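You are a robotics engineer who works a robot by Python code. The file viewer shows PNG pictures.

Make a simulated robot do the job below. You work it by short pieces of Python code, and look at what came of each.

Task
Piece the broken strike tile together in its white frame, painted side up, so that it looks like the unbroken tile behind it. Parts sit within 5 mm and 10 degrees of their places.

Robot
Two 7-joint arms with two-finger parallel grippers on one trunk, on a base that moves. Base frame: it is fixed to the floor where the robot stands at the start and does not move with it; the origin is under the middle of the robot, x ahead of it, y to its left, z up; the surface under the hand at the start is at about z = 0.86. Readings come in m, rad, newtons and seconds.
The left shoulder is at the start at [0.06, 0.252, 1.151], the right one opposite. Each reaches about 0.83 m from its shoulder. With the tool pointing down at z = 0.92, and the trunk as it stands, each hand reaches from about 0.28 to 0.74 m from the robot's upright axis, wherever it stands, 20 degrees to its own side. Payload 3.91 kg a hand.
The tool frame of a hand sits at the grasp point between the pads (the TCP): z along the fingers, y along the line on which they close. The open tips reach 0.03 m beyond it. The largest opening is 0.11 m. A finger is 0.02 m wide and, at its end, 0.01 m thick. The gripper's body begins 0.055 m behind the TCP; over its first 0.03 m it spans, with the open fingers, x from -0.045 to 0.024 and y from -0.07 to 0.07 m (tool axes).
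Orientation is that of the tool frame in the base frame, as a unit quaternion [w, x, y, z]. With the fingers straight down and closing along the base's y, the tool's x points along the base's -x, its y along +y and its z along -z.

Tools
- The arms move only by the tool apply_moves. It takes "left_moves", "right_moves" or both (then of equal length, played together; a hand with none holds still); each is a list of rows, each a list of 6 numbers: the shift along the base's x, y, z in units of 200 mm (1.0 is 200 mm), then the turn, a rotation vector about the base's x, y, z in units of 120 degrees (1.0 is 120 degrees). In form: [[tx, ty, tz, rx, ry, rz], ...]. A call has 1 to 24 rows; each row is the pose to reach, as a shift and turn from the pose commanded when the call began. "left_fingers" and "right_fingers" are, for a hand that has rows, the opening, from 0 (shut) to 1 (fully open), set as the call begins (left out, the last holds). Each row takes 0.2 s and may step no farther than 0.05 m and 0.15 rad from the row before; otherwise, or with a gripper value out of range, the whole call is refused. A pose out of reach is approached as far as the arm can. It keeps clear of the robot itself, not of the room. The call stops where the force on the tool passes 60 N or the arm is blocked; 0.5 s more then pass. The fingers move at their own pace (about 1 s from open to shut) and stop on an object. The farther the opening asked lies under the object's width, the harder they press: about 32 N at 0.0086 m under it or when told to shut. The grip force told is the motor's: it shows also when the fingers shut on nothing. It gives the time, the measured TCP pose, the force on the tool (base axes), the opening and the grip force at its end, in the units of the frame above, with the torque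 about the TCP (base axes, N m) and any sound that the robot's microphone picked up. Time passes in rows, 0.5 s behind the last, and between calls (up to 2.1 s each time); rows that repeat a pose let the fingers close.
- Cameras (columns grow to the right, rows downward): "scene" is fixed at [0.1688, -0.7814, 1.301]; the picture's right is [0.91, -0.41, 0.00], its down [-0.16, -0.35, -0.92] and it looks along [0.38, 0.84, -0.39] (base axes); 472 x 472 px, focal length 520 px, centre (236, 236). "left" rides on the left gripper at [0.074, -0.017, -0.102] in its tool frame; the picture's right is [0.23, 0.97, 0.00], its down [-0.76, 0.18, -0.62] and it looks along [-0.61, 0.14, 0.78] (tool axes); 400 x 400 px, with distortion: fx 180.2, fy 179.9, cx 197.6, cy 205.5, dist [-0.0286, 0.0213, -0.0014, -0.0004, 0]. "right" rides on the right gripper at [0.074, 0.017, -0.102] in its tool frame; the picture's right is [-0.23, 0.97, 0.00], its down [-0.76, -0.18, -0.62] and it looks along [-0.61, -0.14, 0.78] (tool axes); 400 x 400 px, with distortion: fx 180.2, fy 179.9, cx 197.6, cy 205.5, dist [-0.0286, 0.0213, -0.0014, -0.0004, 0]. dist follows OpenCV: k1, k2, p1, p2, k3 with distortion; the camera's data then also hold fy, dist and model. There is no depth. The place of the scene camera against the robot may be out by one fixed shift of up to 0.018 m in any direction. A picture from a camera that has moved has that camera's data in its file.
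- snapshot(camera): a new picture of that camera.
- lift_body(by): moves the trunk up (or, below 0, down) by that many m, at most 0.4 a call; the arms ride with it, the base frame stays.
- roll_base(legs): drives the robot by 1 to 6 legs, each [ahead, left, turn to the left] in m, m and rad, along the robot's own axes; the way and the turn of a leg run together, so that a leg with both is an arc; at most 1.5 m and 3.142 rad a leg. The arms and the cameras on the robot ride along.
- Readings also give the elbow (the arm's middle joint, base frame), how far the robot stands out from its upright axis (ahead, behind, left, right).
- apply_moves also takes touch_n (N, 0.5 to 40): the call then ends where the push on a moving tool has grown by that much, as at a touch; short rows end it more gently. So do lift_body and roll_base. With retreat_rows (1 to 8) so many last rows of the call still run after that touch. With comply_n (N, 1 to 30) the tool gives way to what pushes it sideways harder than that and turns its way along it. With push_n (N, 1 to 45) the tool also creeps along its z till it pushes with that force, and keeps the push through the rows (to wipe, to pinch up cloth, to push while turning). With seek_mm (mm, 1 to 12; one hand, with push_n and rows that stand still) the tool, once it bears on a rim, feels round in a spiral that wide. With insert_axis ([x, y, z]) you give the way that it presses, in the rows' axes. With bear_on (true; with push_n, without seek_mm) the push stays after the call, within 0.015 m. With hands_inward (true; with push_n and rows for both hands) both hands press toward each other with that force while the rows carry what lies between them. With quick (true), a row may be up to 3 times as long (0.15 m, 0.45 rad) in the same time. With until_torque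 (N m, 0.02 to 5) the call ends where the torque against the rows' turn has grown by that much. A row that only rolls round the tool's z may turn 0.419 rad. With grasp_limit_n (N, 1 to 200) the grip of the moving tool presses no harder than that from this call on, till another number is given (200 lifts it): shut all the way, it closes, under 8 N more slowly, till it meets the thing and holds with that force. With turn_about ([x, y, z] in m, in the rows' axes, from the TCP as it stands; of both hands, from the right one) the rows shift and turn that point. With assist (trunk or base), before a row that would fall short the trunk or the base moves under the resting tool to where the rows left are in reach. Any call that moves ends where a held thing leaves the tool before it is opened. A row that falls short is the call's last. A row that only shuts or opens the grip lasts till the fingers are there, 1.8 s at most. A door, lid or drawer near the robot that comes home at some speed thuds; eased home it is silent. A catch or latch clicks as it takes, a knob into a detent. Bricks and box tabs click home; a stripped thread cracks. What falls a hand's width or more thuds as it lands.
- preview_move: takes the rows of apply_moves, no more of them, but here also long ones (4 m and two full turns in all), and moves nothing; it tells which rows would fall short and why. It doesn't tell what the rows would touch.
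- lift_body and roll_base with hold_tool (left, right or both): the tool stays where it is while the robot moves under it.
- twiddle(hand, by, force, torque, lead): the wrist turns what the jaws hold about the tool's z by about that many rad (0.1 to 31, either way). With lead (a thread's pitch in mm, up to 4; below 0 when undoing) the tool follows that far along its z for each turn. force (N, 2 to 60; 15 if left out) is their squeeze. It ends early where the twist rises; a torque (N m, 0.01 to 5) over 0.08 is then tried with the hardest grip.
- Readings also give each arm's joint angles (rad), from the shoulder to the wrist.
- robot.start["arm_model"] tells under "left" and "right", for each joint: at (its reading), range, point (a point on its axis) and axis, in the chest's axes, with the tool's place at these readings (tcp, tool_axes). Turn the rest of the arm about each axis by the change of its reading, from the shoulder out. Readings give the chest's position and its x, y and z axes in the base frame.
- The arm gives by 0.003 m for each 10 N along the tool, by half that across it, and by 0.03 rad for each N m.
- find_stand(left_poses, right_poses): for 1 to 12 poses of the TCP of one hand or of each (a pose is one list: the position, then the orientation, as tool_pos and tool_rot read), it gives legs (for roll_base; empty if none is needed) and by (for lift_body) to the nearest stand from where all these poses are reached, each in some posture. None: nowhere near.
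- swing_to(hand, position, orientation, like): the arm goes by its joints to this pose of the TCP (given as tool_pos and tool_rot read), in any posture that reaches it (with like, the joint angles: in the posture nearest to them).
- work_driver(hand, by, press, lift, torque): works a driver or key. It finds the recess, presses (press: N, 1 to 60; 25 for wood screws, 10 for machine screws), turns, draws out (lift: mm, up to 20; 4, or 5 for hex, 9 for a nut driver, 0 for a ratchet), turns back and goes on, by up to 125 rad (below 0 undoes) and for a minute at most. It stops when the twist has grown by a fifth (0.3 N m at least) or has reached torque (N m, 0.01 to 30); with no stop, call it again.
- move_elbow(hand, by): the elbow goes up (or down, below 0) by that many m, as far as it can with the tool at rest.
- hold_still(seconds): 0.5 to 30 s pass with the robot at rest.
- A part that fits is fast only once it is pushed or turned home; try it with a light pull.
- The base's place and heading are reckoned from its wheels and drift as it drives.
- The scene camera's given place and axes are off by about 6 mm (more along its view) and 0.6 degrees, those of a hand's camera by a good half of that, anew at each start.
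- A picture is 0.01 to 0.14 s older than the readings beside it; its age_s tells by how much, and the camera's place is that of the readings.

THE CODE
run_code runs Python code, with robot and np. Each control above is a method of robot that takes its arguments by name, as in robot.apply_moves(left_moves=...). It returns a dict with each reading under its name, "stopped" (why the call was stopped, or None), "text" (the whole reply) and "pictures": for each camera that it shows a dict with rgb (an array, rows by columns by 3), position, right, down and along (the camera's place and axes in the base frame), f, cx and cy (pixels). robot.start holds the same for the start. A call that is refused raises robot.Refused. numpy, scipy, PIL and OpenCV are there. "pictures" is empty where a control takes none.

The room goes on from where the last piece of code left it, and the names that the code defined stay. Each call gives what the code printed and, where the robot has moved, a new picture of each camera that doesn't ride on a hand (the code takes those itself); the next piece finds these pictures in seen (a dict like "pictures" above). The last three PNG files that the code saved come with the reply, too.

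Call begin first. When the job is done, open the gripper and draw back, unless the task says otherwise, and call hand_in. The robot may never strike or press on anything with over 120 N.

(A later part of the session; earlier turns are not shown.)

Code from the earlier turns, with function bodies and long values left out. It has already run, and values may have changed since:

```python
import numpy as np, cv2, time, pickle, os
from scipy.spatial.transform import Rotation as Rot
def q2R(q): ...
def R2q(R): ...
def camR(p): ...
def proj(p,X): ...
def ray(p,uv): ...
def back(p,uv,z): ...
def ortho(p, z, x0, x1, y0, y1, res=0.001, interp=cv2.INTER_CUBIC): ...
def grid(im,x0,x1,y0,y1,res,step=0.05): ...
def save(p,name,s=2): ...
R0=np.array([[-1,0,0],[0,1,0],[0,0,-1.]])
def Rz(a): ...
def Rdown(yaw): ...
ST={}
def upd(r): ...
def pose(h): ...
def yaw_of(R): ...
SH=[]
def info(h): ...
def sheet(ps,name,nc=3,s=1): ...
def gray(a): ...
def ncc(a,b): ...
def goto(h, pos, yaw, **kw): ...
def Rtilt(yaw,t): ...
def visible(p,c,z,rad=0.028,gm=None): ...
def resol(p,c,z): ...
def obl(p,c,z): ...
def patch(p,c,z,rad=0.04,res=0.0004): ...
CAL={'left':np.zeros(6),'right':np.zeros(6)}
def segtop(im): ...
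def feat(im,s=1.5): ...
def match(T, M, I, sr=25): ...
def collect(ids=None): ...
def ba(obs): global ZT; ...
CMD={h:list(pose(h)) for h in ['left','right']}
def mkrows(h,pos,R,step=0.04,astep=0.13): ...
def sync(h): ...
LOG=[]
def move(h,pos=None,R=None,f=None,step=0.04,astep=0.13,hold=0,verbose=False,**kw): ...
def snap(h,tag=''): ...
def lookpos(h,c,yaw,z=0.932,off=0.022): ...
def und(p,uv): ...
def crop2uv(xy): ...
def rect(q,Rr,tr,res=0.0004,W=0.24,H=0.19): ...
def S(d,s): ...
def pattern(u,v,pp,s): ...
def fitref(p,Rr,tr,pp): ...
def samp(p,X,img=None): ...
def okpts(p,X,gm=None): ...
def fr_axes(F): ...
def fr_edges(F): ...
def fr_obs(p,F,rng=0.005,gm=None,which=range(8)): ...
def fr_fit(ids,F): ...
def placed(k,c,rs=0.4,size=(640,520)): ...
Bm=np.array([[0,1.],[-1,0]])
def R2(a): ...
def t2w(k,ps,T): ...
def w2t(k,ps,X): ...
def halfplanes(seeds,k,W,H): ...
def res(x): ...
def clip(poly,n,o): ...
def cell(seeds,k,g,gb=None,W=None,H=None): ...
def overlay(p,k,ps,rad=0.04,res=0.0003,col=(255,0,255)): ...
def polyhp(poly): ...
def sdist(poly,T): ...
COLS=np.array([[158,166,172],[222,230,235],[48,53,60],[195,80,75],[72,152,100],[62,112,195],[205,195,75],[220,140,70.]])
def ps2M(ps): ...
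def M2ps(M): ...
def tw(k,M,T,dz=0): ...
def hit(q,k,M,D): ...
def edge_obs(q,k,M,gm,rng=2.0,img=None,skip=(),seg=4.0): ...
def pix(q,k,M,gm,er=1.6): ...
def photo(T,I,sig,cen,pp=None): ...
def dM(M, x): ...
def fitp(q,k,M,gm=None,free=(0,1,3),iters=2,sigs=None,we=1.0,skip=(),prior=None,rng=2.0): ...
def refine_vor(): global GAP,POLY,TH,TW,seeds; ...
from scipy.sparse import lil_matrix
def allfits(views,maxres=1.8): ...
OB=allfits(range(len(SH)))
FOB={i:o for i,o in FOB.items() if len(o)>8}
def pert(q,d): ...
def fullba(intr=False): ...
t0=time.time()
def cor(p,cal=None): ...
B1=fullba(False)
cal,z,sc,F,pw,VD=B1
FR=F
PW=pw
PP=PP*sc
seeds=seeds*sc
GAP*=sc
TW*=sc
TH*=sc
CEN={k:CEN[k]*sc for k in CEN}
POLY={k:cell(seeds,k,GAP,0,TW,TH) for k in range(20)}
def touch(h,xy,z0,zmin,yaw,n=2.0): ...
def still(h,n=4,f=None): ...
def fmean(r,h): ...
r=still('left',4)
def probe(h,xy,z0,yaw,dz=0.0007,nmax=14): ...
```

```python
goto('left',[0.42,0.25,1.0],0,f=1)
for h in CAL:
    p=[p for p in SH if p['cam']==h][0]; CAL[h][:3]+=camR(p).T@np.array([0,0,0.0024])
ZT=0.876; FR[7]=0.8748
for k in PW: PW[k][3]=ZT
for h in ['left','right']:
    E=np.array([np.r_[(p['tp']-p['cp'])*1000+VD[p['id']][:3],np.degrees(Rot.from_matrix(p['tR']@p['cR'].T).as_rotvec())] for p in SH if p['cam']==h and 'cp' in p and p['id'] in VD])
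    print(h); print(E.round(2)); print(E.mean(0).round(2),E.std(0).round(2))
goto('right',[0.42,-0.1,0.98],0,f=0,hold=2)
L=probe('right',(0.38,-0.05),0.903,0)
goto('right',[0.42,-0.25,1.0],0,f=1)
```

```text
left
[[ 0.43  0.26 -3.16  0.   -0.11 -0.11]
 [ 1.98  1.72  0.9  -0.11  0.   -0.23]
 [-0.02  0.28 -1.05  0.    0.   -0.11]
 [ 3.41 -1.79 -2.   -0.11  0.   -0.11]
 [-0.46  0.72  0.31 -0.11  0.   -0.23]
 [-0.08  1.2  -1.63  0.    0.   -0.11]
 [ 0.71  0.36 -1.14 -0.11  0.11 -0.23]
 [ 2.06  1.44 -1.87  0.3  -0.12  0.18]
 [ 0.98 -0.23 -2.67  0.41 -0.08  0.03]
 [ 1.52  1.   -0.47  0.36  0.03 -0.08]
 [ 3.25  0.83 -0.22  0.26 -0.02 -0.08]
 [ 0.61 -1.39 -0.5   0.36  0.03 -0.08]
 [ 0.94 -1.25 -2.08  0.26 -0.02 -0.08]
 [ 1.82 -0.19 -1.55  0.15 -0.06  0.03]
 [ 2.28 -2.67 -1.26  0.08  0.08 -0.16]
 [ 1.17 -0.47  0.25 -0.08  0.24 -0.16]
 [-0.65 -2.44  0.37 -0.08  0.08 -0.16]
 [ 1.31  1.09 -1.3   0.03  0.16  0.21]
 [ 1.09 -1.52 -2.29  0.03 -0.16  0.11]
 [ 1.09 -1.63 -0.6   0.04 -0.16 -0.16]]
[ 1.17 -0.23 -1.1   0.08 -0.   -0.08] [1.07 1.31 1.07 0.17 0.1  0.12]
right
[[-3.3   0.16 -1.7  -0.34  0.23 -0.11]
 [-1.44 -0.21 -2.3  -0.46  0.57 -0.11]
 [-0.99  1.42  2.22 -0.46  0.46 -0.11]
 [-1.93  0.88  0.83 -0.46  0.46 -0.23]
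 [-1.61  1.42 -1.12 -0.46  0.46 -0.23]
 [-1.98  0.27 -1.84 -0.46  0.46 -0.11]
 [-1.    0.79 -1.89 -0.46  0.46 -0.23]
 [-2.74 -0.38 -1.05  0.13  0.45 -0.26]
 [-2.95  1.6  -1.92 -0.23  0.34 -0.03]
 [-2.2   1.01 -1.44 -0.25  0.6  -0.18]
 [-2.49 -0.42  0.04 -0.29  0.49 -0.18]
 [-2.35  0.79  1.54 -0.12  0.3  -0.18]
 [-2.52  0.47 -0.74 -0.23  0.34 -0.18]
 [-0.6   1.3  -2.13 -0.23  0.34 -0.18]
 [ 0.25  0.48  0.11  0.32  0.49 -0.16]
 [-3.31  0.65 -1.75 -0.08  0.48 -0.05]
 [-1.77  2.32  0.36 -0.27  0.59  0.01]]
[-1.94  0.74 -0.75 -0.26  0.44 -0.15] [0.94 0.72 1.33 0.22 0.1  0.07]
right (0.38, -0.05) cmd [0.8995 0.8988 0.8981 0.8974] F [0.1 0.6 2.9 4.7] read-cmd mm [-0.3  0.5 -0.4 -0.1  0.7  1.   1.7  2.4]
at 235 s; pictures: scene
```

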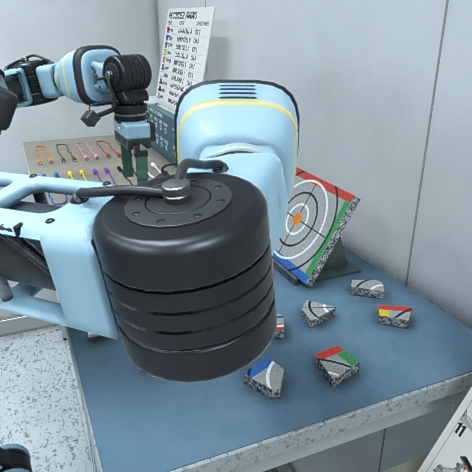

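```python
MNT={}
for h in CAL:
    ps_=[cor(p) for p in SH if p['cam']==h]
    t=np.array([p['tR'].T@(p['position']-p['tp']) for p in ps_]); Rm=Rot.from_matrix([p['tR'].T@camR(p) for p in ps_])
    MNT[h]=(Rm.mean().as_matrix(),t.mean(0)); print(h,t.mean(0).round(5),t.std(0).round(5),np.degrees((Rm*Rm.mean().inv()).as_rotvec()).std(0))
def camfrom(p,pos,R):
    q=dict(cor(p)); Rm,t=MNT[p['cam']]; q['position']=pos+R@t; q['right'],q['down'],q['along']=(R@Rm).T; return q
def toolof(q):
    Rm,t=MNT[q['cam']]; R=camR(q)@Rm.T; return q['position']-R@t,R
h='left'; k=2
base=np.array([PW[k][0]+0.02,PW[k][1],0.925]); goto(h,base,0,hold=2)
out=[]
for d in [(0,0,0),(0,0,0),(0.5,0,0),(1,0,0),(2,0,0),(1,0,0),(0,0,0),(0,0.5,0),(0,1,0),(0,2,0),(0,1,0),(0,0,0),(0,0,5),(0,0,15),(0,0,5),(0,0,0),(5,5,0),(0,0,0),(30,0,30),(0,0,0)]:
    move(h,base+np.array(d)*0.001,None,hold=1); p=snap(h,'t')
    f=fitp(camfrom(p,p['cp'],p['cR']),k,ps2M(PW[k]),free=(0,1),we=0,iters=1); f=fitp(camfrom(p,p['cp'],p['cR']),k,f['M'],free=(0,1,2,3))
    e=-(f['ps']-PW[k]); print(d,'true-cmd',(e[[0,1,3]]*1000).round(2),round(e[2],2),'read-cmd',((p['tp']-p['cp'])*1000).round(1),p['chest'])
```

```text
left [ 0.07344 -0.01442 -0.09937] [0.00116 0.00126 0.00099] [0.08235482 0.09380957 0.07143649]
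right [ 0.07746  0.02207 -0.10818] [0.00102 0.00105 0.00106] [0.09726502 0.07898731 0.07873986]
(0, 0, 0) true-cmd [-0.02  0.21  0.16] -0.35 read-cmd [ 0.9 -0.2 -0.9] [0.0448, 0.0006, 1.1466]
(0, 0, 0) true-cmd [0.04 0.29 0.31] -0.27 read-cmd [ 1.  -0.2 -0.8] [0.0448, 0.0006, 1.1465]
(0.5, 0, 0) true-cmd [-0.46  0.32  0.42] -0.28 read-cmd [ 0.5 -0.1 -0.7] [0.0448, 0.0006, 1.1465]
(1, 0, 0) true-cmd [-0.29 -0.09  0.32] -0.35 read-cmd [-0.6 -0.2  0.2] [0.0449, 0.0006, 1.1465]
(2, 0, 0) true-cmd [-0.6  -0.37  0.34] -0.25 read-cmd [-0.3 -0.9  0.9] [0.0449, 0.0006, 1.1465]
(1, 0, 0) true-cmd [-0.36  0.01  0.32] -0.26 read-cmd [-1.  -1.7 -0.5] [0.0448, 0.0006, 1.1465]
(0, 0, 0) true-cmd [-0.35  0.51  0.42] -0.3 read-cmd [ 1.   1.3 -0.3] [0.0448, 0.0006, 1.1465]
(0, 0.5, 0) true-cmd [-0.46  0.    0.41] -0.34 read-cmd [ 0.9  0.8 -0.4] [0.0448, 0.0006, 1.1465]
(0, 1, 0) true-cmd [-0.02  0.38  0.4 ] -0.33 read-cmd [ 1.2 -0.6 -0.4] [0.0448, 0.0006, 1.1465]
(0, 2, 0) true-cmd [-0.37  0.94  0.37] -0.21 read-cmd [0.1 0.1 0.6] [0.0448, 0.0006, 1.1465]
(0, 1, 0) true-cmd [-1.08  0.47  0.31] -0.27 read-cmd [-0.6  1.   0.8] [0.0448, 0.0006, 1.1465]
(0, 0, 0) true-cmd [-0.57 -0.08  0.36] -0.25 read-cmd [-0.  -0.2  0.1] [0.0449, 0.0005, 1.1465]
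(0, 0, 5) true-cmd [-1.1   0.22 -0.17] -0.28 read-cmd [-0.5  0.3 -0.3] [0.0456, -0.0013, 1.1486]
(0, 0, 15) true-cmd [-0.86  0.31  0.14] -0.18 read-cmd [ 1.2 -0.1 -0.3] [0.0455, -0.0013, 1.1486]
(0, 0, 5) true-cmd [-0.73  0.16 -0.12] -0.3 read-cmd [ 0.4  0.1 -1.2] [0.0456, -0.0012, 1.1486]
(0, 0, 0) true-cmd [-1.05  0.12 -0.53] -0.29 read-cmd [-1.4 -0.9 -1.1] [0.0455, -0.0013, 1.1486]
(5, 5, 0) true-cmd [-0.66  0.52 -0.45] -0.27 read-cmd [-0.7  1.1 -1.2] [0.0456, -0.0012, 1.1486]
(0, 0, 0) true-cmd [-0.72  0.96 -0.43] -0.33 read-cmd [-0.2  1.3 -1.8] [0.0455, -0.0012, 1.1486]
(30, 0, 30) true-cmd [-1.09  0.18  0.34] -0.35 read-cmd [-0.2 -0.8 -0.6] [0.0454, -0.0012, 1.1486]
(0, 0, 0) true-cmd [ 0.07  0.05 -0.31] -0.3 read-cmd [ 0.8 -0.7 -1. ] [0.0455, -0.0013, 1.1486]
at 248 s; pictures: scene
```

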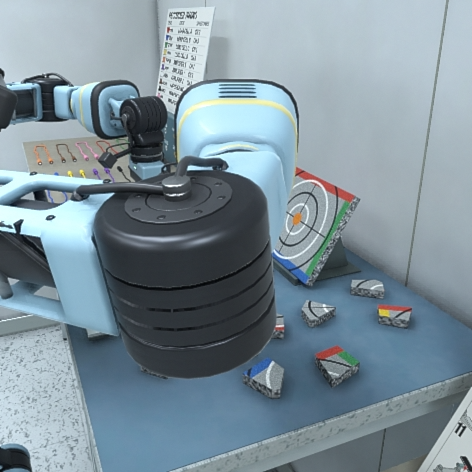

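```python
def toolcam(p): return camfrom(p,np.zeros(3),np.eye(3))
def planeimg(q,o,a,b,na,nb,res=0.0001):
    A,B_=np.meshgrid((np.arange(na)+.5)*res,(np.arange(nb)+.5)*res); X=np.array(o)+A[...,None]*np.array(a)+B_[...,None]*np.array(b)
    uv=proj(q,X).astype(np.float32); im=cv2.remap(q['rgb'],uv[...,0],uv[...,1],cv2.INTER_CUBIC)
    return np.clip((im/255.)**0.6*255,0,255).astype(np.uint8)
ims=[]
for p in (SH[13],SH[22]):
    q=toolcam(p)
    for s in (-1,1):
        im=planeimg(q,(-0.02,s*0.055,-0.01),(1,0,0),(0,0,1),400,500)
        for xx in (100,300): cv2.line(im,(xx,0),(xx,500),(255,0,255),1)
        cv2.line(im,(0,400),(400,400),(255,0,255),1); ims.append(im)
sheet(ims,'a.png',4)
for h in ['left','right']:
    L=[l for l in LOG if l[0]==h and not l[4]][-25:]; print(h,np.mean([l[2] for l in L],0)*1000,np.degrees(np.mean([l[3] for l in L],0)))
```

```text
left [ 0.11014135  0.06889772 -0.336     ] [-0.00916732  0.05042016 -0.12834241]
right [-2.29512057  0.59704488 -0.28      ] [-0.09236558  0.25616729 -0.18058105]
at 248 s; pictures: a.png
```

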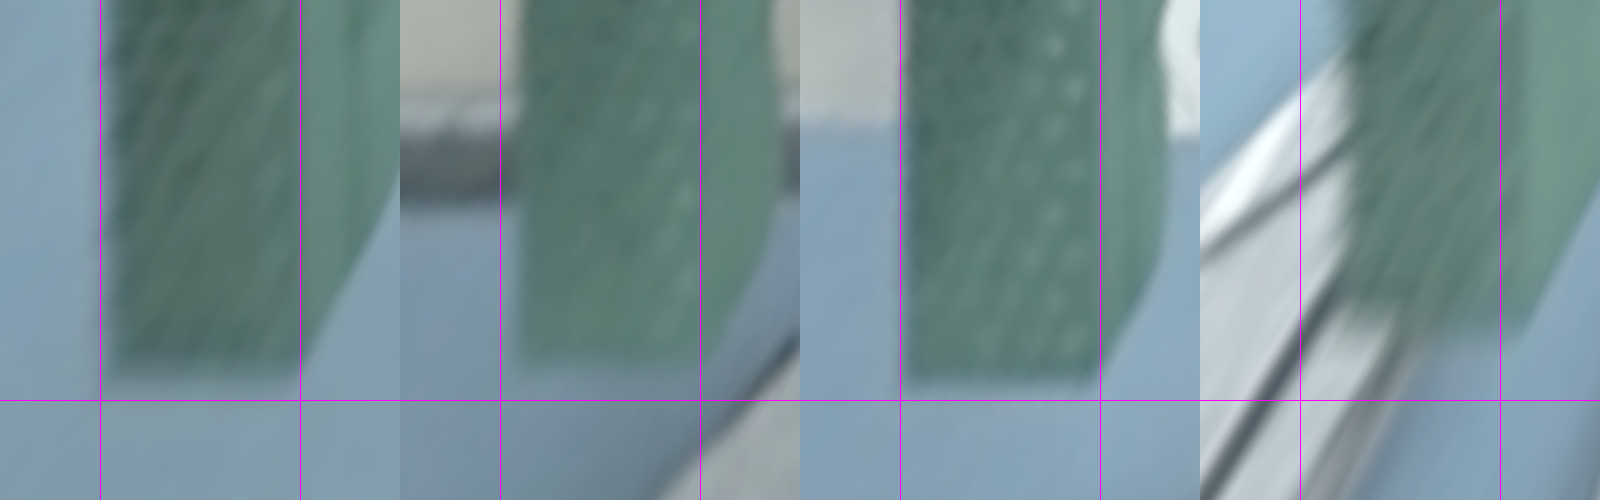

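```python
CMD['right'][0]=CMD['right'][0]+np.array([-2.0,0.6,-0.3])*0.001
CMD['right'][1]=Rot.from_rotvec(np.radians([-0.2,0.33,-0.17])).as_matrix()@CMD['right'][1]
def com(poly):
    a=poly; b=np.roll(poly,-1,0); cr=a[:,0]*b[:,1]-a[:,1]*b[:,0]; return ((a+b)*cr[:,None]).sum(0)/(3*cr.sum()),cr.sum()/2
def grasps(k):
    poly=POLY[k]; n,o,t,L=polyhp(poly); c,_=com(poly); out=[]
    for e in range(len(poly)):
        if L[e]<5: continue
        Q=np.stack([(poly-c)@t[e],o[e]-poly@n[e]],-1)  # along, height over the edge
        a,b=Q[e,0],Q[(e+1)%len(poly),0]; best=None
        for s in np.arange(-16,16.1,0.5):
            lo,hi=max(a,s-9.5),min(b,s+9.5)
            if hi-lo<5: continue
            Qc=clip(clip(Q,np.array([1.,0]),s+9.5),np.array([-1.,0]),-(s-9.5)); i=Qc[:,1].argmax(); w=Qc[i,1]; xc=Qc[i,0]
            near=Qc[Qc[:,1]>w-0.5]; 
            corner=abs(abs(xc-s)-9.5)<1e-6
            if corner:
                Q2=clip(clip(Q,np.array([1.,0]),s+9),np.array([-1.,0]),-(s-9)); sl=np.degrees(np.arctan((w-Q2[:,1].max())/0.5))
            else: sl=0
            margin=min(xc-lo,hi-xc)
            if corner and sl<4: margin=3
            sc=min(margin,5)*1.0-abs(xc)*0.25-abs(s)*0.25-sl*0.12+min(hi-lo,19)*0.15
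            if best is None or sc>best['sc']: best=dict(sc=sc,e=e,s=s,w=w,xc=xc,margin=margin,sl=sl,ov=hi-lo,n=n[e],c=c+t[e]*s+n[e]*((o[e]-c@n[e])-w/2))
        if best: out.append(best)
    return sorted(out,key=lambda g:-g['sc'])
GR={k:grasps(k) for k in range(20)}
sc_=5; can=(np.clip(pattern(*np.meshgrid((np.arange(1200)-600)/sc_,-(np.arange(950)-475)/sc_),PP,0.2)@COLS,0,255)*0.5+100).astype(np.uint8)
def tp(T): return (np.stack([600+T[...,0]*sc_,475-T[...,1]*sc_],-1)).astype(np.int32)
for k in range(20):
    cv2.polylines(can,[tp(POLY[k])],True,(0,0,0),2); c,A=com(POLY[k]); cv2.putText(can,str(k),tuple(map(int,tp(c))),0,0.9,(0,0,160),2)
    print(k,c.round(1),round(A),' | '.join('sc%.1f dir%.0f w%.1f s%.1f xc%.1f m%.1f sl%.0f ov%.0f'%(g['sc'],np.degrees(np.arctan2(g['n'][1],g['n'][0])),g['w'],g['s'],g['xc'],g['margin'],g['sl'],g['ov']) for g in GR[k][:3]))
    g=GR[k][0]; t=np.array([-g['n'][1],g['n'][0]])
    for s in (-1,1): cv2.line(can,tuple(map(int,tp(g['c']+s*g['n']*g['w']/2-t*10))),tuple(map(int,tp(g['c']+s*g['n']*g['w']/2+t*10))),(255,0,0),3)
    cv2.line(can,tuple(map(int,tp(g['c']+g['n']*g['w']/2))),tuple(map(int,tp(g['c']-g['n']*g['w']/2))),(255,0,0),1)
save(can,'a.png',1)
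```

```text
0 [ 87.5 -62.8] 1945 sc3.0 dir-0 w44.4 s-7.5 xc2.0 m3.0 sl4 ov19 | sc3.0 dir-176 w44.9 s0.5 xc-9.0 m3.0 sl4 ov19 | sc0.1 dir84 w45.8 s13.5 xc17.7 m5.3 sl0 ov19
1 [-88.1  26.8] 1983 sc5.0 dir-180 w48.7 s-3.5 xc-7.8 m5.2 sl0 ov19 | sc3.1 dir-3 w48.5 s-5.0 xc4.5 m3.0 sl3 ov19 | sc1.5 dir36 w59.0 s0.0 xc-7.8 m1.6 sl0 ov13
2 [-15.4 -26.3] 1208 sc6.8 dir5 w48.2 s0.0 xc-4.4 m5.1 sl0 ov19 | sc4.4 dir128 w32.9 s-4.5 xc-9.1 m4.9 sl0 ov19 | sc4.3 dir-130 w52.7 s0.0 xc-2.2 m3.3 sl0 ov11
3 [87.5 19.1] 1760 sc2.0 dir-0 w52.7 s9.5 xc13.9 m5.1 sl0 ov19 | sc1.8 dir-164 w52.6 s-10.0 xc-14.1 m5.4 sl0 ov19 | sc0.0 dir-101 w43.6 s13.5 xc17.9 m5.1 sl0 ov19
4 [13.7 26. ] 1708 sc7.2 dir56 w55.3 s0.0 xc-1.0 m7.6 sl0 ov16 | sc6.0 dir-175 w54.9 s-1.5 xc-5.7 m5.3 sl0 ov19 | sc4.5 dir-46 w40.0 s-4.5 xc-8.9 m5.1 sl0 ov19
5 [-43.6  61.5] 1806 sc5.3 dir-75 w47.2 s-3.0 xc-7.2 m5.3 sl0 ov19 | sc3.8 dir165 w43.9 s5.5 xc10.1 m4.9 sl0 ov19 | sc-1.3 dir90 w46.7 s-4.0 xc5.5 m0.0 sl15 ov19
6 [ 84.  -20.5] 2010 sc7.2 dir-0 w55.1 s0.0 xc-2.4 m7.1 sl0 ov19 | sc1.2 dir159 w58.4 s3.5 xc10.9 m2.0 sl0 ov19 | sc0.7 dir79 w40.7 s12.0 xc16.5 m5.0 sl0 ov19
7 [-37.1  -8.1] 1384 sc7.0 dir-172 w55.1 s0.0 xc-3.5 m6.0 sl0 ov19 | sc5.2 dir88 w39.3 s3.0 xc7.4 m5.1 sl0 ov19 | sc4.6 dir-52 w40.5 s-4.0 xc-8.6 m4.9 sl0 ov19
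8 [ -3.9 -63.3] 1966 sc7.8 dir47 w54.2 s0.0 xc0.0 m9.5 sl0 ov19 | sc5.8 dir-172 w49.4 s-2.0 xc-6.4 m5.1 sl0 ov19 | sc4.6 dir-90 w47.1 s4.5 xc8.7 m5.3 sl0 ov19
9 [ 24.8 -26.6] 1591 sc7.5 dir-175 w49.4 s0.0 xc-1.1 m8.4 sl0 ov18 | sc6.0 dir-57 w52.0 s-1.5 xc-5.8 m5.2 sl0 ov19 | sc4.5 dir64 w40.5 s-4.5 xc-8.9 m5.1 sl0 ov19
10 [-89.8 -62.4] 1864 sc3.2 dir-180 w41.2 s-1.5 xc8.0 m3.0 sl2 ov19 | sc3.2 dir2 w41.3 s0.0 xc-9.5 m3.0 sl2 ov19 | sc-0.1 dir85 w45.6 s-8.5 xc1.0 m0.0 sl5 ov19
11 [-83.4 -16.6] 2215 sc4.4 dir101 w47.3 s-4.5 xc-9.1 m4.9 sl0 ov19 | sc2.5 dir-180 w54.1 s8.5 xc13.0 m5.0 sl0 ov19 | sc-0.5 dir8 w53.3 s2.0 xc-7.5 m0.0 sl8 ov19
12 [43.3 64.4] 1884 sc3.7 dir-124 w53.8 s6.0 xc10.4 m5.1 sl0 ov19 | sc2.7 dir90 w50.6 s-8.0 xc-12.5 m5.0 sl0 ov19 | sc2.4 dir-15 w50.4 s8.5 xc13.1 m4.9 sl0 ov19
13 [ 44.4 -63.5] 1894 sc5.6 dir123 w50.2 s-2.5 xc-6.7 m5.3 sl0 ov19 | sc3.6 dir-90 w52.5 s6.5 xc10.7 m5.3 sl0 ov19 | sc1.1 dir54 w63.8 s0.0 xc7.9 m1.6 sl0 ov10
14 [-1.9 63.8] 1687 sc5.0 dir90 w47.1 s3.5 xc7.9 m5.1 sl0 ov19 | sc4.3 dir-122 w53.8 s0.0 xc4.0 m3.2 sl0 ov14 | sc4.0 dir-66 w48.0 s-5.5 xc-9.7 m5.3 sl0 ov19
15 [86.3 60.2] 2161 sc3.0 dir165 w49.4 s7.5 xc11.9 m5.1 sl0 ov19 | sc3.0 dir-82 w48.6 s-7.5 xc-11.9 m5.1 sl0 ov19 | sc-0.5 dir90 w46.9 s-9.5 xc0.0 m0.0 sl8 ov19
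16 [43.   5.8] 1649 sc7.7 dir-116 w50.4 s0.0 xc-0.6 m8.9 sl0 ov19 | sc6.9 dir16 w52.8 s0.0 xc2.7 m6.8 sl0 ov17 | sc3.3 dir134 w45.3 s7.0 xc11.3 m5.2 sl0 ov19
17 [-85.8  67.8] 1669 sc3.8 dir-15 w50.0 s6.0 xc10.3 m5.2 sl0 ov19 | sc0.4 dir90 w39.1 s-12.5 xc-17.0 m5.0 sl0 ov19 | sc-0.7 dir-100 w36.4 s-7.5 xc2.0 m0.0 sl10 ov19
18 [-33.8  23.6] 1644 sc3.7 dir5 w53.3 s-6.0 xc-10.5 m5.0 sl0 ov19 | sc3.4 dir-92 w37.0 s6.5 xc11.1 m4.9 sl0 ov19 | sc-0.5 dir177 w53.2 s0.0 xc9.5 m0.0 sl8 ov19
19 [-48.7 -61. ] 1918 sc6.0 dir128 w61.4 s0.0 xc-3.7 m5.8 sl0 ov13 | sc5.7 dir-90 w54.5 s-2.0 xc-6.5 m5.0 sl0 ov19 | sc4.1 dir50 w53.3 s0.0 xc-1.6 m2.5 sl0 ov14
at 248 s; pictures: a.png
```

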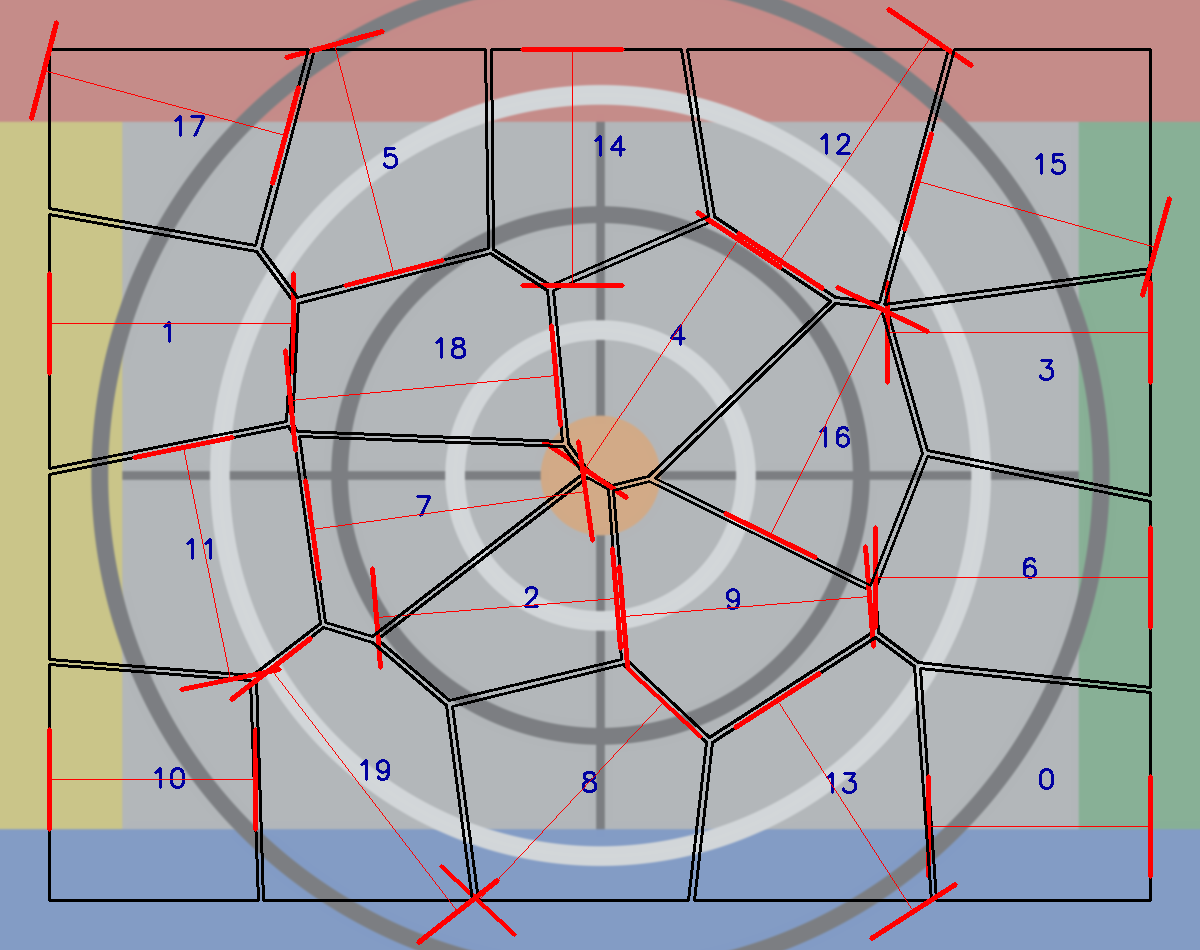

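```python
def prev(h,wps):
    # wps: list of (pos,R); rows relative to the commanded pose
    p0,Rc=CMD[h]; rows=[list(map(float,np.r_[(np.array(p)-p0)/0.2,Rot.from_matrix(R@Rc.T).as_rotvec()/np.radians(120)])) for p,R in wps]
    return robot.preview_move(**{h+'_moves':rows})
t0=time.time()
r=prev('left',[([0.287,-0.088,0.96],Rdown(0)),([0.287,-0.088,0.91],Rdown(0))]); print(r,time.time()-t0)
for h,s in [('left',1),('right',-1)]:
  for xy in [(0.287,-0.088),(0.287,0.0),(0.287,0.09),(0.41,-0.09)]:
    for yw in (-30,0,60,120,170):
        r=prev(h,[([xy[0],s*xy[1],0.96],Rdown(s*yw)),([xy[0],s*xy[1],0.91],Rdown(s*yw))]); print(h,xy,yw,r['text'][:160].replace('\n',' '))
  break
print(robot.find_stand(left_poses=[[0.73,0.15,0.9]+R2q(Rdown(45))]))
```

```text
{'stopped': None, 'text': 'every row is in reach', 'every row is in reach': '', 'pictures': {}} 0.2923398017883301
left (0.287, -0.088) -30 every row is in reach
left (0.287, -0.088) 0 every row is in reach
left (0.287, -0.088) 60 every row is in reach
left (0.287, -0.088) 120 every row is in reach
left (0.287, -0.088) 170 every row is in reach
left (0.287, 0.0) -30 every row is in reach
left (0.287, 0.0) 0 every row is in reach
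left (0.287, 0.0) 60 every row is in reach
left (0.287, 0.0) 120 every row is in reach
left (0.287, 0.0) 170 every row is in reach
left (0.287, 0.09) -30 every row is in reach
left (0.287, 0.09) 0 every row is in reach
left (0.287, 0.09) 60 every row is in reach
left (0.287, 0.09) 120 every row is in reach
left (0.287, 0.09) 170 every row is in reach
left (0.41, -0.09) -30 every row is in reach
left (0.41, -0.09) 0 every row is in reach
left (0.41, -0.09) 60 every row is in reach
left (0.41, -0.09) 120 every row is in reach
left (0.41, -0.09) 170 every row is in reach
{'stopped': None, 'text': 'legs: [[0.075, -0.075, 0.0], [0.0, 0.0, -0.262]]\nby: -0.1', 'legs': [[0.075, -0.075, 0.0], [0.0, 0.0, -0.262]], 'by': -0.1, 'pictures': {}}
at 248 s; pictures: scene
```

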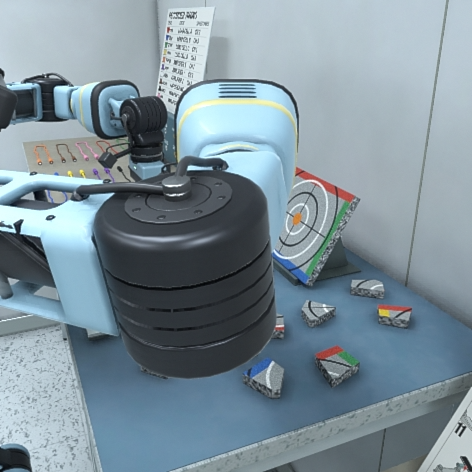

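```python
ZP=0.885   # top of a piece in the frame
def bestcam(p):
    q=cor(p); Rm,t=MNT[p['cam']]; R=camR(q)@Rm.T; pc=q['position']-R@t
    return camfrom(p,0.4*p['cp']+0.35*pc+0.25*p['tp'],R)
BODY={'left':np.array([(0,222),(18,206),(45,205),(60,218),(275,250),(324,255),(334,260),(369,313),(400,350),(400,400),(0,400)]),
      'right':np.array([(0,345),(36,291),(56,246),(80,243),(120,240),(278,215),(322,206),(345,210),(349,258),(400,315),(400,400),(0,400)])}
def hullmask(m,q,X,dil=0):
    if (((X-q['position'])@q['along'])<0.015).any(): return
    uv=proj(q,X); uv=np.clip(uv,-2000,2000); hl=cv2.convexHull((uv*16).astype(np.int32)); cv2.fillPoly(m,[hl],0,8,4)
    if dil: cv2.polylines(m,[hl],True,0,2*dil+1,8,4)
def gmask(p,w=None):
    m=np.ones((400,400),np.uint8); cv2.fillPoly(m,[BODY[p['cam']]],0); q=toolcam(p); w=p['w'] if w is None else w
    for s in (-1,1):
        for (xr,y0,y1,z0,z1) in [(0.0115,-0.001,0.013,0.0,0.0305),(0.012,-0.001,0.022,-0.05,0.012),(0.016,-0.003,0.026,-0.058,-0.043)]:
            hullmask(m,q,np.array([(x,s*(w/2+y),z) for x in (-xr,xr) for y in (y0,y1) for z in (z0,z1)]))
    return m
def locate(p,k,ps=None,gm=None,q=None,free=(0,1,3)):
    q=bestcam(p) if q is None else q; gm=gmask(p) if gm is None else gm; M=ps2M(PW[k] if ps is None else ps)
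    f=fitp(q,k,M,gm,free=(0,1),we=0,iters=1)
    if f is None: return None
    return fitp(q,k,f['M'],gm,free=free,iters=2)
def gpose(k,g,ps,flip):
    c=t2w(k,ps,g['c']); n=R2(ps[2])@Bm@g['n']; yaw=np.degrees(np.arctan2(n[1],n[0]))-90+180*flip
    return c,yaw
YR={'left':(-45,285),'right':(-285,45)}
def wrapyaw(h,y): lo=YR[h][0]-15; return (y-lo)%360+lo
def nominal(k):
    U,V=fr_axes(FR); c=np.array([FR[0],FR[1]])+(U[:2]*CEN[k][0]+V[:2]*CEN[k][1])/1000
    return np.array([c[0],c[1],FR[2],ZP])
def options(h,k,n=3):
    for gi,g in enumerate(GR[k][:n]):
        for fl in (0,1):
            print(k,'g',gi,'flip',fl,'sc %.1f'%g['sc'],'pick yaw %.0f place yaw %.0f'%(wrapyaw(h,gpose(k,g,PW[k],fl)[1]),wrapyaw(h,gpose(k,g,nominal(k),fl)[1])))
def draw(q,k,M,im,s=3,col=(255,0,255),dz=0):
    cv2.polylines(im,[(((proj(q,tw(k,M,POLY[k],dz))+0.5)*s-0.5)*16).astype(np.int32)],True,col,1,cv2.LINE_AA,4)
def big(p,s=3): return cv2.resize(p['rgb'],None,fx=s,fy=s,interpolation=cv2.INTER_CUBIC)
options('left',0)
h='left';k=0;g=GR[0][1]
c,yw=gpose(k,g,PW[k],0); yw=wrapyaw(h,yw); print(c,yw)
```

```text
0 g 0 flip 0 sc 3.0 pick yaw 179 place yaw 179
0 g 0 flip 1 sc 3.0 pick yaw -1 place yaw -1
0 g 1 flip 0 sc 3.0 pick yaw 3 place yaw 3
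0 g 1 flip 1 sc 3.0 pick yaw 183 place yaw 183
0 g 2 flip 0 sc 0.1 pick yaw 263 place yaw 263
0 g 2 flip 1 sc 0.1 pick yaw 83 place yaw 83
[0.29317334 0.19931985 0.876     ] 3.306359575770003
at 248 s; pictures: none, as the robot has not moved
```

```python
HELD={'left':None,'right':None}
def inhand(h,k,M0=None,p=None,full=True):
    p=snap(h,'hand') if p is None else p; q=camfrom(p,np.zeros(3),R0); gm=gmask(p); M0=HELD[h]['M'] if M0 is None else M0
    f=fitp(q,k,M0,gm,free=(0,1,3),we=0,iters=1,prior=np.array([3,3,1,4,2,2.])); f=fitp(q,k,f['M'],gm,free=(0,1,3),iters=2)
    f6=fitp(q,k,f['M'],gm,free=(0,1,2,3,4,5),iters=2) if full else None
    def s(f): return '(%.2f %.2f z %.2f) a %.2f ph %.1f ne %d er %.2f'%(f['ps'][0]*1000,f['ps'][1]*1000,f['ps'][3]*1000,f['ps'][2],f['ph'],f['ne'],f['er'].std() if f['ne'] else 0)
    print('  inhand',s(f),('| free: '+s(f6)+' normal '+str(np.degrees(f6['M'][0][:2,2]).round(1))) if full else '','w',p['w'])
    return f,f6,p,q
def toolM(pos,R,M):  # piece pose in the virtual hand frame -> world
    A=R@R0.T; return A@M[0],pos+A@M[1]
def handM(pos,R,M):
    A=R@R0.T; return A.T@M[0],A.T@(M[1]-pos)
def pick(h,k,g,flip,depth=0.0055,force=14,lift=0.03,zt=None,margin=14,ztravel=0.96):
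    zt=PW[k][3] if zt is None else zt
    c,yw=gpose(k,g,PW[k],flip); yw=wrapyaw(h,yw); op=min(1,(g['w']+margin)/110)
    if CMD[h][0][2]<ztravel-0.005: move(h,[CMD[h][0][0],CMD[h][0][1],ztravel])
    goto(h,[c[0],c[1],ztravel],yw,f=op)
    zg=zt+0.03-depth
    for dz in (0.018,):
        goto(h,[c[0],c[1],zg+dz],yw,hold=1); p=snap(h,'pre'); tp_,tR_=toolof(bestcam(p))
        f=locate(p,k); print('  seen',((f['ps']-PW[k])*[1000,1000,1,1000]).round(2),'ph %.1f ne %d er %.2f'%(f['ph'],f['ne'],f['er'].std()))
        assert f['ph']<18 and np.abs(f['ps']-PW[k])[:2].max()<0.006
        PW[k]=f['ps']; c,y2=gpose(k,g,PW[k],flip); y2=yw+(y2-yw+180)%360-180
        off=p['cp']-tp_; yoff=(yaw_of(p['cR'])-yaw_of(tR_)+180)%360-180
    goto(h,np.array([c[0],c[1],zg+0.008])+off,y2+yoff)
    r=move(h,np.array([c[0],c[1],zg])+off,None,step=0.004,hold=2)
    p=snap(h,'pre2'); q=bestcam(p); tp_,tR_=toolof(q); f=locate(p,k); fz=locate(p,k,free=(0,1,2,3))
    Mh=handM(tp_,tR_,f['M']); print('  before closing: F',fmean(r,h),'tool z %.4f'%tp_[2],'vision dz %.2f'%((fz['ps'][3]-zt)*1000),'hand',(M2ps(Mh)*[1000,1000,1,1000]).round(2))
    r=upd(robot.apply_moves(**{h+'_moves':[[0.]*6]*7,h+'_fingers':0.0},grasp_limit_n=force))
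    print('  closed w %.1f (exp %.1f) grip %.1f'%(ST[h+'_gripper_width']*1000,g['w'],ST[h+'_gripper_force']),fmean(r,h),r['stopped'])
    HELD[h]=dict(k=k,g=g,flip=flip,M=Mh,depth=depth,zbias=fz['ps'][3]-zt,force=force)
    f,f6,p,q=inhand(h,k); HELD[h]['M']=f['M']
    if lift:
        r=move(h,CMD[h][0]+[0,0,lift],None,step=0.01,hold=3); print('  lifted F',fmean(r,h))
        f,f6,p,q=inhand(h,k); HELD[h]['M']=f['M']; HELD[h]['M6']=f6['M']
    im=big(p); im[cv2.resize(gmask(p),None,fx=3,fy=3,interpolation=0)==0]//=2; draw(q,k,f['M'],im); return im
im=pick('left',0,GR[0][1],0); save(im[200:900,250:950],'a.png',1)
```

```text
!! left hand out of reach, approached as far as the arm can: row 4 (row 4: joint 4 at its end (1 is at the shoulder); short by 0.022 m and 0.0 rad)
  OFF left [20.8  3.7 -0.9] [ 0.2  0.1 -0.8]
  !! left hand out of reach, approached as far as the arm can: row 1 (row 1: joint 4 at its end (1 is at the shoulder); short by 0.019 m and 0.0 rad)
  OFF left [21.6  2.7 37.9] [ 0.2  0.2 -0.8]
  seen [ 0.92  0.28 -0.08  0.  ] ph 4.7 ne 33 er 0.19
  !! left hand out of reach, approached as far as the arm can: row 1 (row 1: joint 4 at its end (1 is at the shoulder); short by 0.018 m and 0.0 rad)
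  OFF left [19.3  1.1 41.2] [-0.3  0.9 -0.2]
  !! left hand out of reach, approached as far as the arm can: row 3 (row 3: joint 4 at its end (1 is at the shoulder); short by 0.005 m and 0.0 rad)
  OFF left [17.8  2.2 41.2] [0. 0. 0.]
  before closing: F [ 0.1 -0.6 -0.5] tool z 0.9417 vision dz -0.04 hand [-16.67   0.36  -3.77 -66.01]
  closed w 0.0 (exp 44.9) grip 2.6 [-0.09 -0.01  0.01] None
  inhand (-16.77 0.57 z -66.01) a -3.67 ph 5.8 ne 27 er 0.18 | free: (-16.53 0.53 z -66.65) a -3.60 ph 5.9 ne 27 er 0.16 normal [-2.6 -1.6] w 0.0
  lifted F [-0.22  0.04 -0.16]
  inhand (-22.42 0.27 z -66.01) a -8.44 ph 26.4 ne 12 er 0.54 | free: (-16.08 0.50 z -96.56) a -3.51 ph 7.7 ne 30 er 0.15 normal [-2.7 -2.9] w 0.0
at 258 s; pictures: scene, a.png
```

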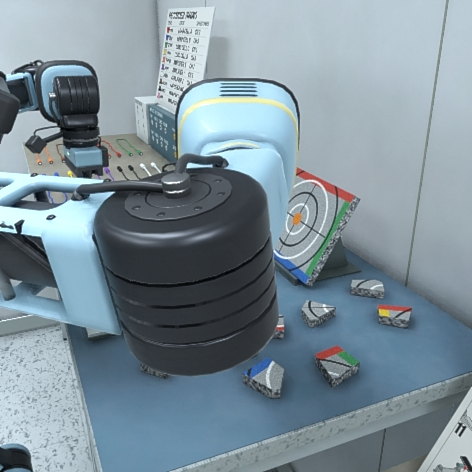

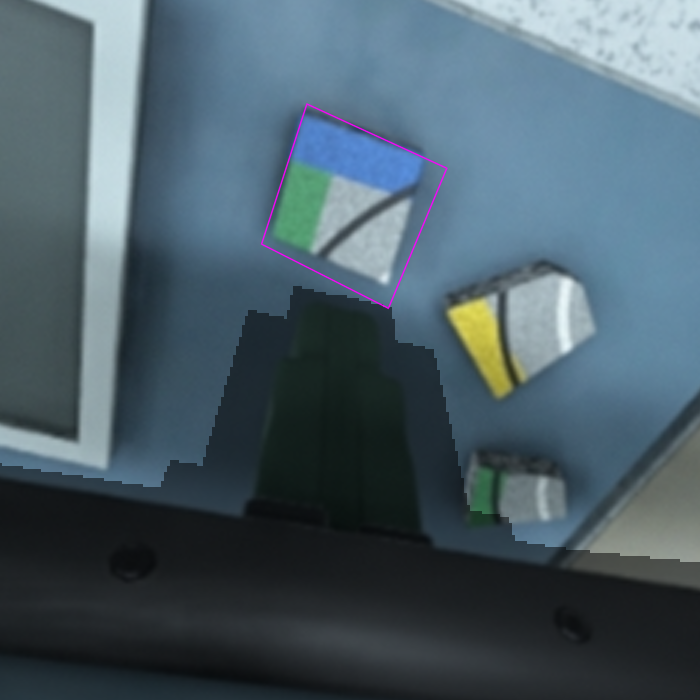

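```python
NS={'left':9,'right':9}
class Short(Exception): pass
def sync(h): CMD[h]=list(pose(h)); NS[h]=1
def move(h,pos=None,R=None,f=None,step=0.04,astep=0.13,hold=0,verbose=False,soft=False,**kw):
    for it in range(8):
        rows=mkrows(h,pos,R,step,astep)
        last=len(rows)+hold<=24
        rows=(rows+[rows[-1]]*hold) if last else rows[:min(len(rows)-1,22)]
        a={h+'_moves':rows}
        if f is not None: a[h+'_fingers']=float(f)
        p0=CMD[h][0].copy(); Rc0=CMD[h][1].copy()
        r=upd(robot.apply_moves(**a,**kw))
        d=np.array(rows[-1]); CMD[h]=[p0+d[:3]*0.2,Rot.from_rotvec(d[3:]*np.radians(120)).as_matrix()@Rc0]
        if verbose: print(r['text'])
        else:
            for l in r['text'].split('\n'):
                if any(w in l.lower() for w in ['sound','short','heard','thud','click','reach']): print('  !!',l)
        pm,Rm=pose(h); e=pm-CMD[h][0]; er=Rot.from_matrix(Rm@CMD[h][1].T).as_rotvec()
        LOG.append((h,ST['t'],e,er,r['stopped']))
        if r['stopped']:
            print('  STOPPED',r['stopped'][:110])
            if 'touch_n' in kw and np.linalg.norm(d[3:])<0.01 and np.linalg.norm(d[:3])>0:
                u=d[:3]/np.linalg.norm(d[:3]); CMD[h][0]=p0+u*((pm-p0)@u)
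            else:
                sync(h)
                if not soft: raise Short(r['stopped'])
            break
        if np.linalg.norm(e)>0.006 or np.linalg.norm(er)>0.03:
            print('  OFF',h,(e*1000).round(1),np.degrees(er).round(1)); sync(h)
            if not soft: raise Short('off')
        elif NS[h]<6:
            NS[h]+=1; CMD[h]=[CMD[h][0]+e/NS[h],Rot.from_rotvec(er/NS[h]).as_matrix()@CMD[h][1]]
        if last: break
    return r
HELD['left']=None; sync('left')
goto('left',[0.40,0.24,1.0],0,f=1); goto('left',[0.5,0.25,1.0],0); goto('left',[0.55,0.25,1.0],0)
move('left',[0.66,0.22,1.0],Rtilt(-25,20),hold=2); info('left'); p=snap('left','far'); save(p,'a.png',2)
B=(0.58,0.82,0.0,0.36); save(grid(ortho(bestcam(p),0.876,*B,0.0004),*B,0.0004,0.02),'b.png',1)
```

```text
left [0.6589 0.2207 1.0002] yaw -24.77 tilt 20.44 w 0.1099 F [-0.1, 1.4, 0.1] q [2.023, 0.63, -1.419, 1.349, -1.71, 1.368, -2.857] elb [0.3491, 0.4237, 1.1383] chest [0.0468, 0.0004, 1.1472] t 262.7
at 263 s; pictures: scene, a.png, b.png
```

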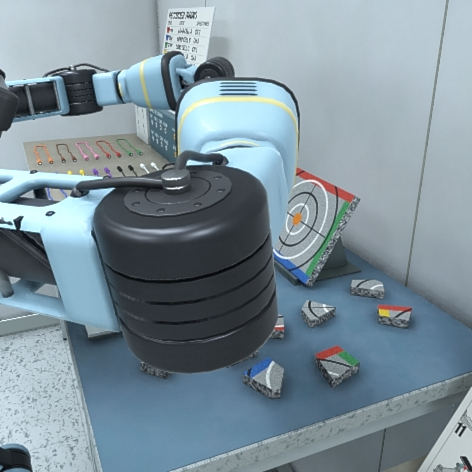

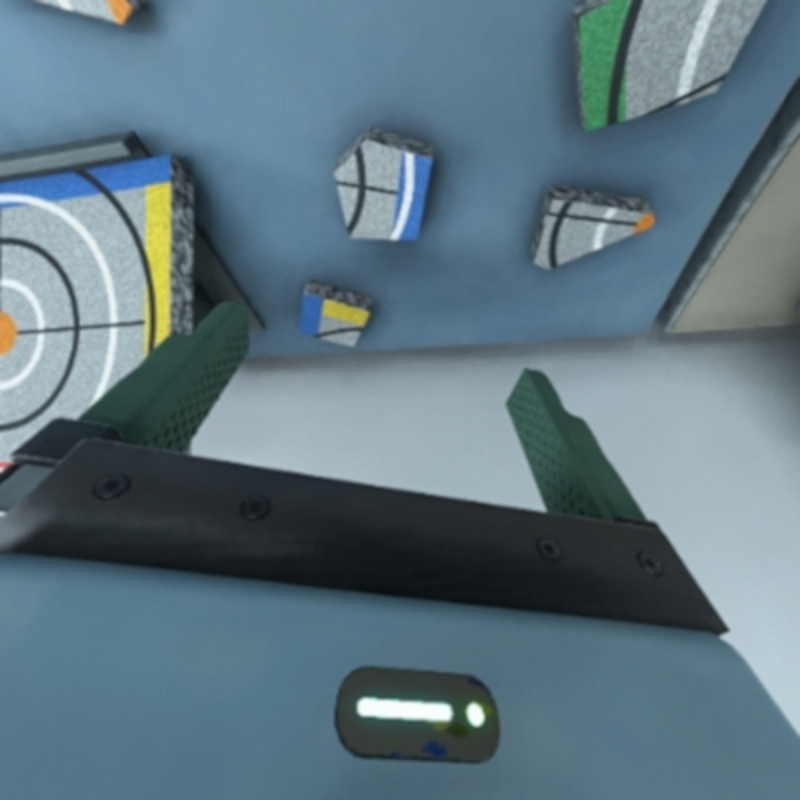

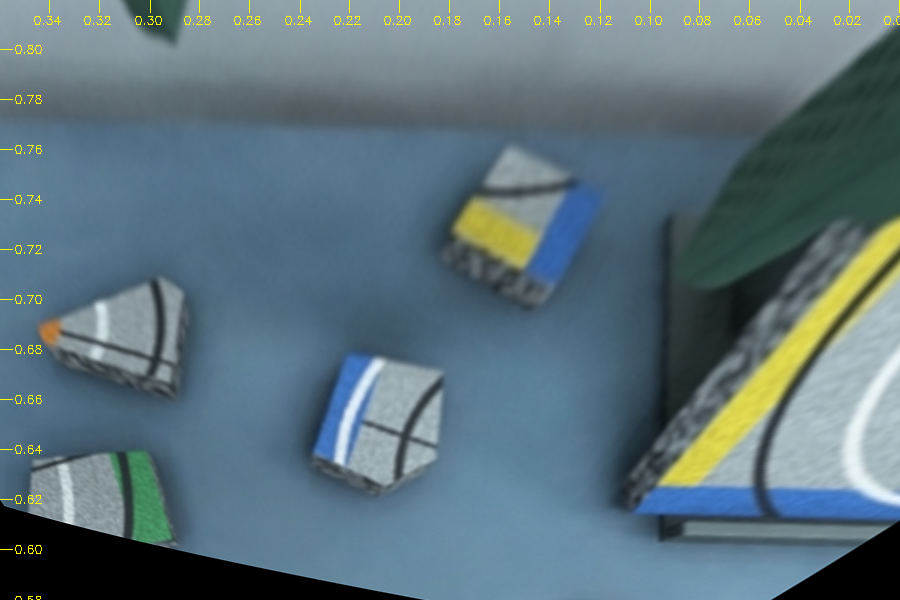

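```python
f=locate(p,10,ps=np.array([*(np.array([0.733,0.148])),62,0.876])); print(f['ps'],f['ph'],f['er'].std()); PW[10]=f['ps']
ims=[]
goto('left',[0.5,0.25,1.03],0)
for yw in (65,155):
    goto('left',[0.42,0.12,1.06],yw,f=0.6,hold=2); ps=snap('scene'); tp_,tR_=CMD['left']
    im=big(ps,4)
    for (xr,yr,zr) in [((-0.045,0.024),(-0.07,0.07),(-0.085,-0.055)),((0.074,0.074),(-0.017,-0.017),(-0.102,-0.102)),((0,0),(0,0),(-0.19,0.03))]:
        X=np.array([(x,y,z) for x in xr for y in yr for z in zr])@tR_.T+tp_
        for u in proj(ps,X): cv2.circle(im,tuple(map(int,u*4)),4,(255,0,255),-1)
    c=(proj(ps,tp_+[0,0,0.1])*4).astype(int); ims.append(im[max(0,c[1]-350):max(0,c[1]-350)+700,c[0]-350:c[0]+350])
sheet(ims,'a.png',2)
```

```text
[ 0.73354761  0.14811352 60.33399694  0.876     ] 6.1617980768173135 0.45265537273060497
at 270 s; pictures: scene, a.png
```

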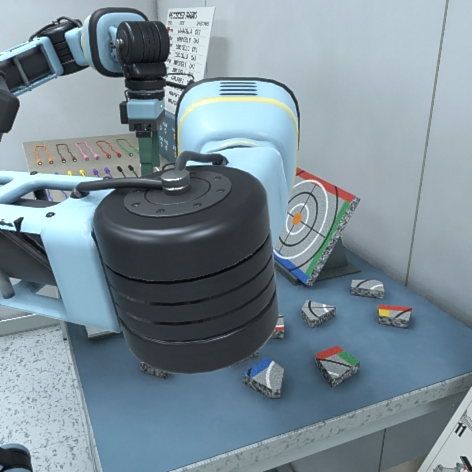

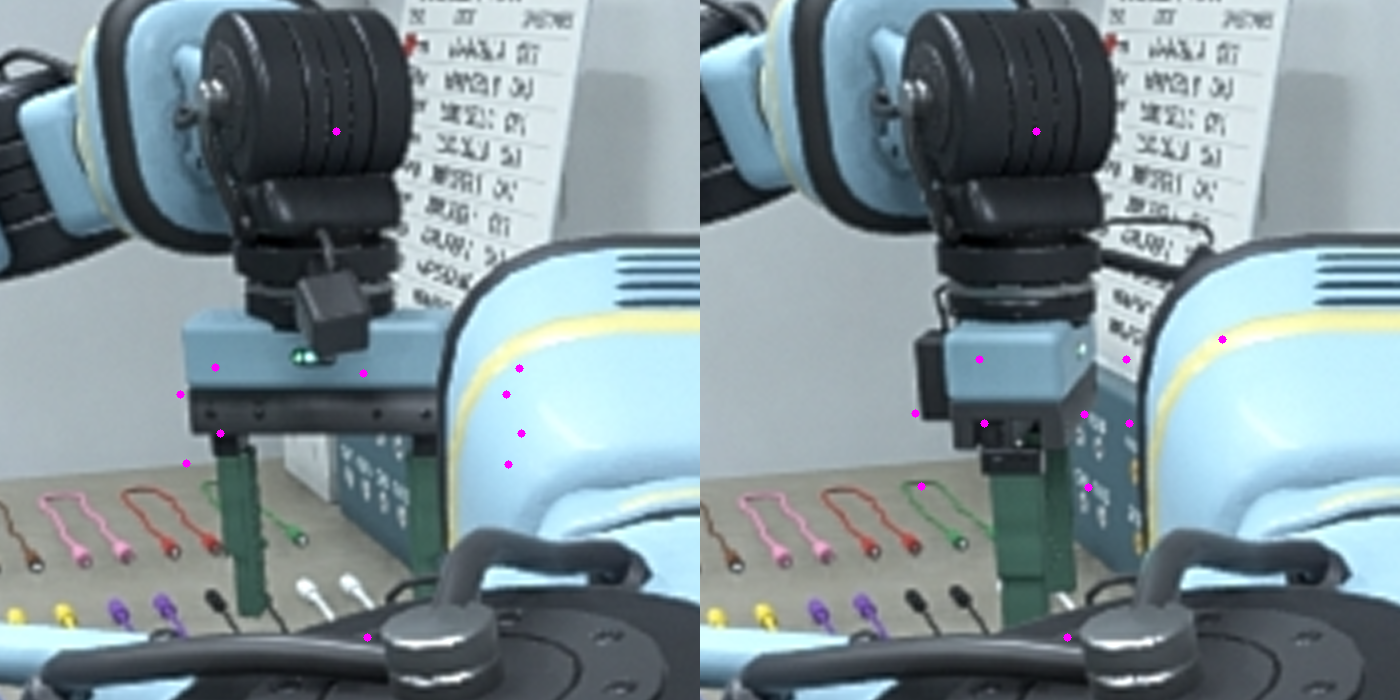

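```python
def boxpts(xr,yr,zr,st=0.008):
    g=[np.linspace(a,b,max(2,int((b-a)/st)+2)) for a,b in (xr,yr,zr)]; return np.stack(np.meshgrid(*g),-1).reshape(-1,3)
def handpts(h,w):
    s=-1 if h=='left' else 1; hw=max(0.06,w/2+0.02)
    P_=[boxpts((-0.026,0.024),(-hw,hw),(-0.112,-0.055)),boxpts((-0.045,-0.02),(-0.04,0.04),(-0.112,-0.06)),boxpts((-0.036,0.036),(-0.036,0.036),(-0.16,-0.11)),
        boxpts((0.062,0.108),(s*0.02-0.02,s*0.02+0.02),(-0.14,-0.09)),boxpts((-0.05,0.05),(-0.05,0.05),(-0.235,-0.15))]
    for t in (-1,1): P_.append(boxpts((-0.01,0.01),sorted((t*w/2,t*(w/2+0.017))),(-0.055,0.008))); P_.append(boxpts((-0.01,0.01),sorted((t*w/2,t*(w/2+0.01))),(0.008,0.03)))
    return np.vstack(P_)
REF_c=np.array([0.655,-0.007,0.948]); REF_R=np.array([[-0.015,-1,0],[0.495,-0.008,0.869],[-0.869,0.013,0.495]]).T
def boxd(X,c,R,half): d=np.abs((X-c)@R)-half; return np.linalg.norm(np.maximum(d,0),axis=1)+np.minimum(d.max(1),0)
def clear(h,pos,R,w=0.07):
    X=handpts(h,w)@R.T+pos
    d1=boxd(X,REF_c-REF_R[:,2]*0.008,REF_R,np.array([0.111,0.086,0.009])).min()
    d2=boxd(X,np.array([0.675,-0.007,0.866]),np.eye(3),np.array([0.078,0.09,0.012])).min()
    d3=boxd(X,np.array([0.70,-0.007,0.91]),np.eye(3),np.array([0.045,0.06,0.06])).min()
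    return round(min(d1,d2,d3)*1000),round((0.788-X[:,0].max())*1000)
# check the obstacle model against the last far picture and the scene picture
pf=[p for p in SH if p['tag']=='far'][-1]; q=bestcam(pf); im=big(pf,2)
for a in (-1,1):
    for b in (-1,1):
        for c_ in (0,-0.016):
            u=proj(q,REF_c+REF_R@[a*0.11,b*0.085,c_]); cv2.circle(im,tuple(map(int,u*2+0.5)),3,(255,0,255),-1)
save(im,'a.png',1)
def options(h,k,n=3,reach=True):
    for gi,g in enumerate(GR[k][:n]):
        for fl in (0,1):
            c,y=gpose(k,g,PW[k],fl); y=wrapyaw(h,y); c2,y2=gpose(k,g,nominal(k),fl); y2=wrapyaw(h,y2)
            t=''
            if reach:
                t=prev(h,[([c[0],c[1],0.95],Rdown(y)),([c[0],c[1],0.90],Rdown(y))])['text'][:110].replace('\n',' ')
            print(k,'g',gi,'flip',fl,'sc %.1f'%g['sc'],'pick yaw %.0f place yaw %.0f'%(y,y2),'clear',clear(h,c+[0,0,0.024],Rdown(y),g['w']/1000+0.014),t)
goto('left',[0.5,0.25,1.0],90)
for k in (8,7): options('left',k)
```

```text
8 g 0 flip 0 sc 7.8 pick yaw 118 place yaw 226 clear (10, 47) every row is in reach
8 g 0 flip 1 sc 7.8 pick yaw 298 place yaw 46 clear (49, 65) left hand would fall short: row 1, 2 (row 1: joint 7 at its end (1 is at the shoulder); short by 0.033 m and 0
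8 g 1 flip 0 sc 5.8 pick yaw 259 place yaw 6 clear (50, 74) every row is in reach
8 g 1 flip 1 sc 5.8 pick yaw 79 place yaw 186 clear (7, 74) every row is in reach
8 g 2 flip 0 sc 4.6 pick yaw -19 place yaw 89 clear (38, 77) every row is in reach
8 g 2 flip 1 sc 4.6 pick yaw 161 place yaw 269 clear (39, 25) every row is in reach
7 g 0 flip 0 sc 7.0 pick yaw 172 place yaw 7 clear (151, -13) every row is in reach
7 g 0 flip 1 sc 7.0 pick yaw -8 place yaw 187 clear (151, 43) left hand would fall short: row 1, 2 (row 1: joint 7 at its end (1 is at the shoulder); short by 0.003 m and 0
7 g 1 flip 0 sc 5.2 pick yaw 72 place yaw 267 clear (87, 31) every row is in reach
7 g 1 flip 1 sc 5.2 pick yaw 252 place yaw 87 clear (144, 32) every row is in reach
7 g 2 flip 0 sc 4.6 pick yaw 292 place yaw 126 clear (143, 39) left hand would fall short: row 1, 2 (row 1: joint 7 at its end (1 is at the shoulder); short by 0.056 m and 0
7 g 2 flip 1 sc 4.6 pick yaw 112 place yaw -54 clear (101, 27) every row is in reach
at 272 s; pictures: scene, a.png
```

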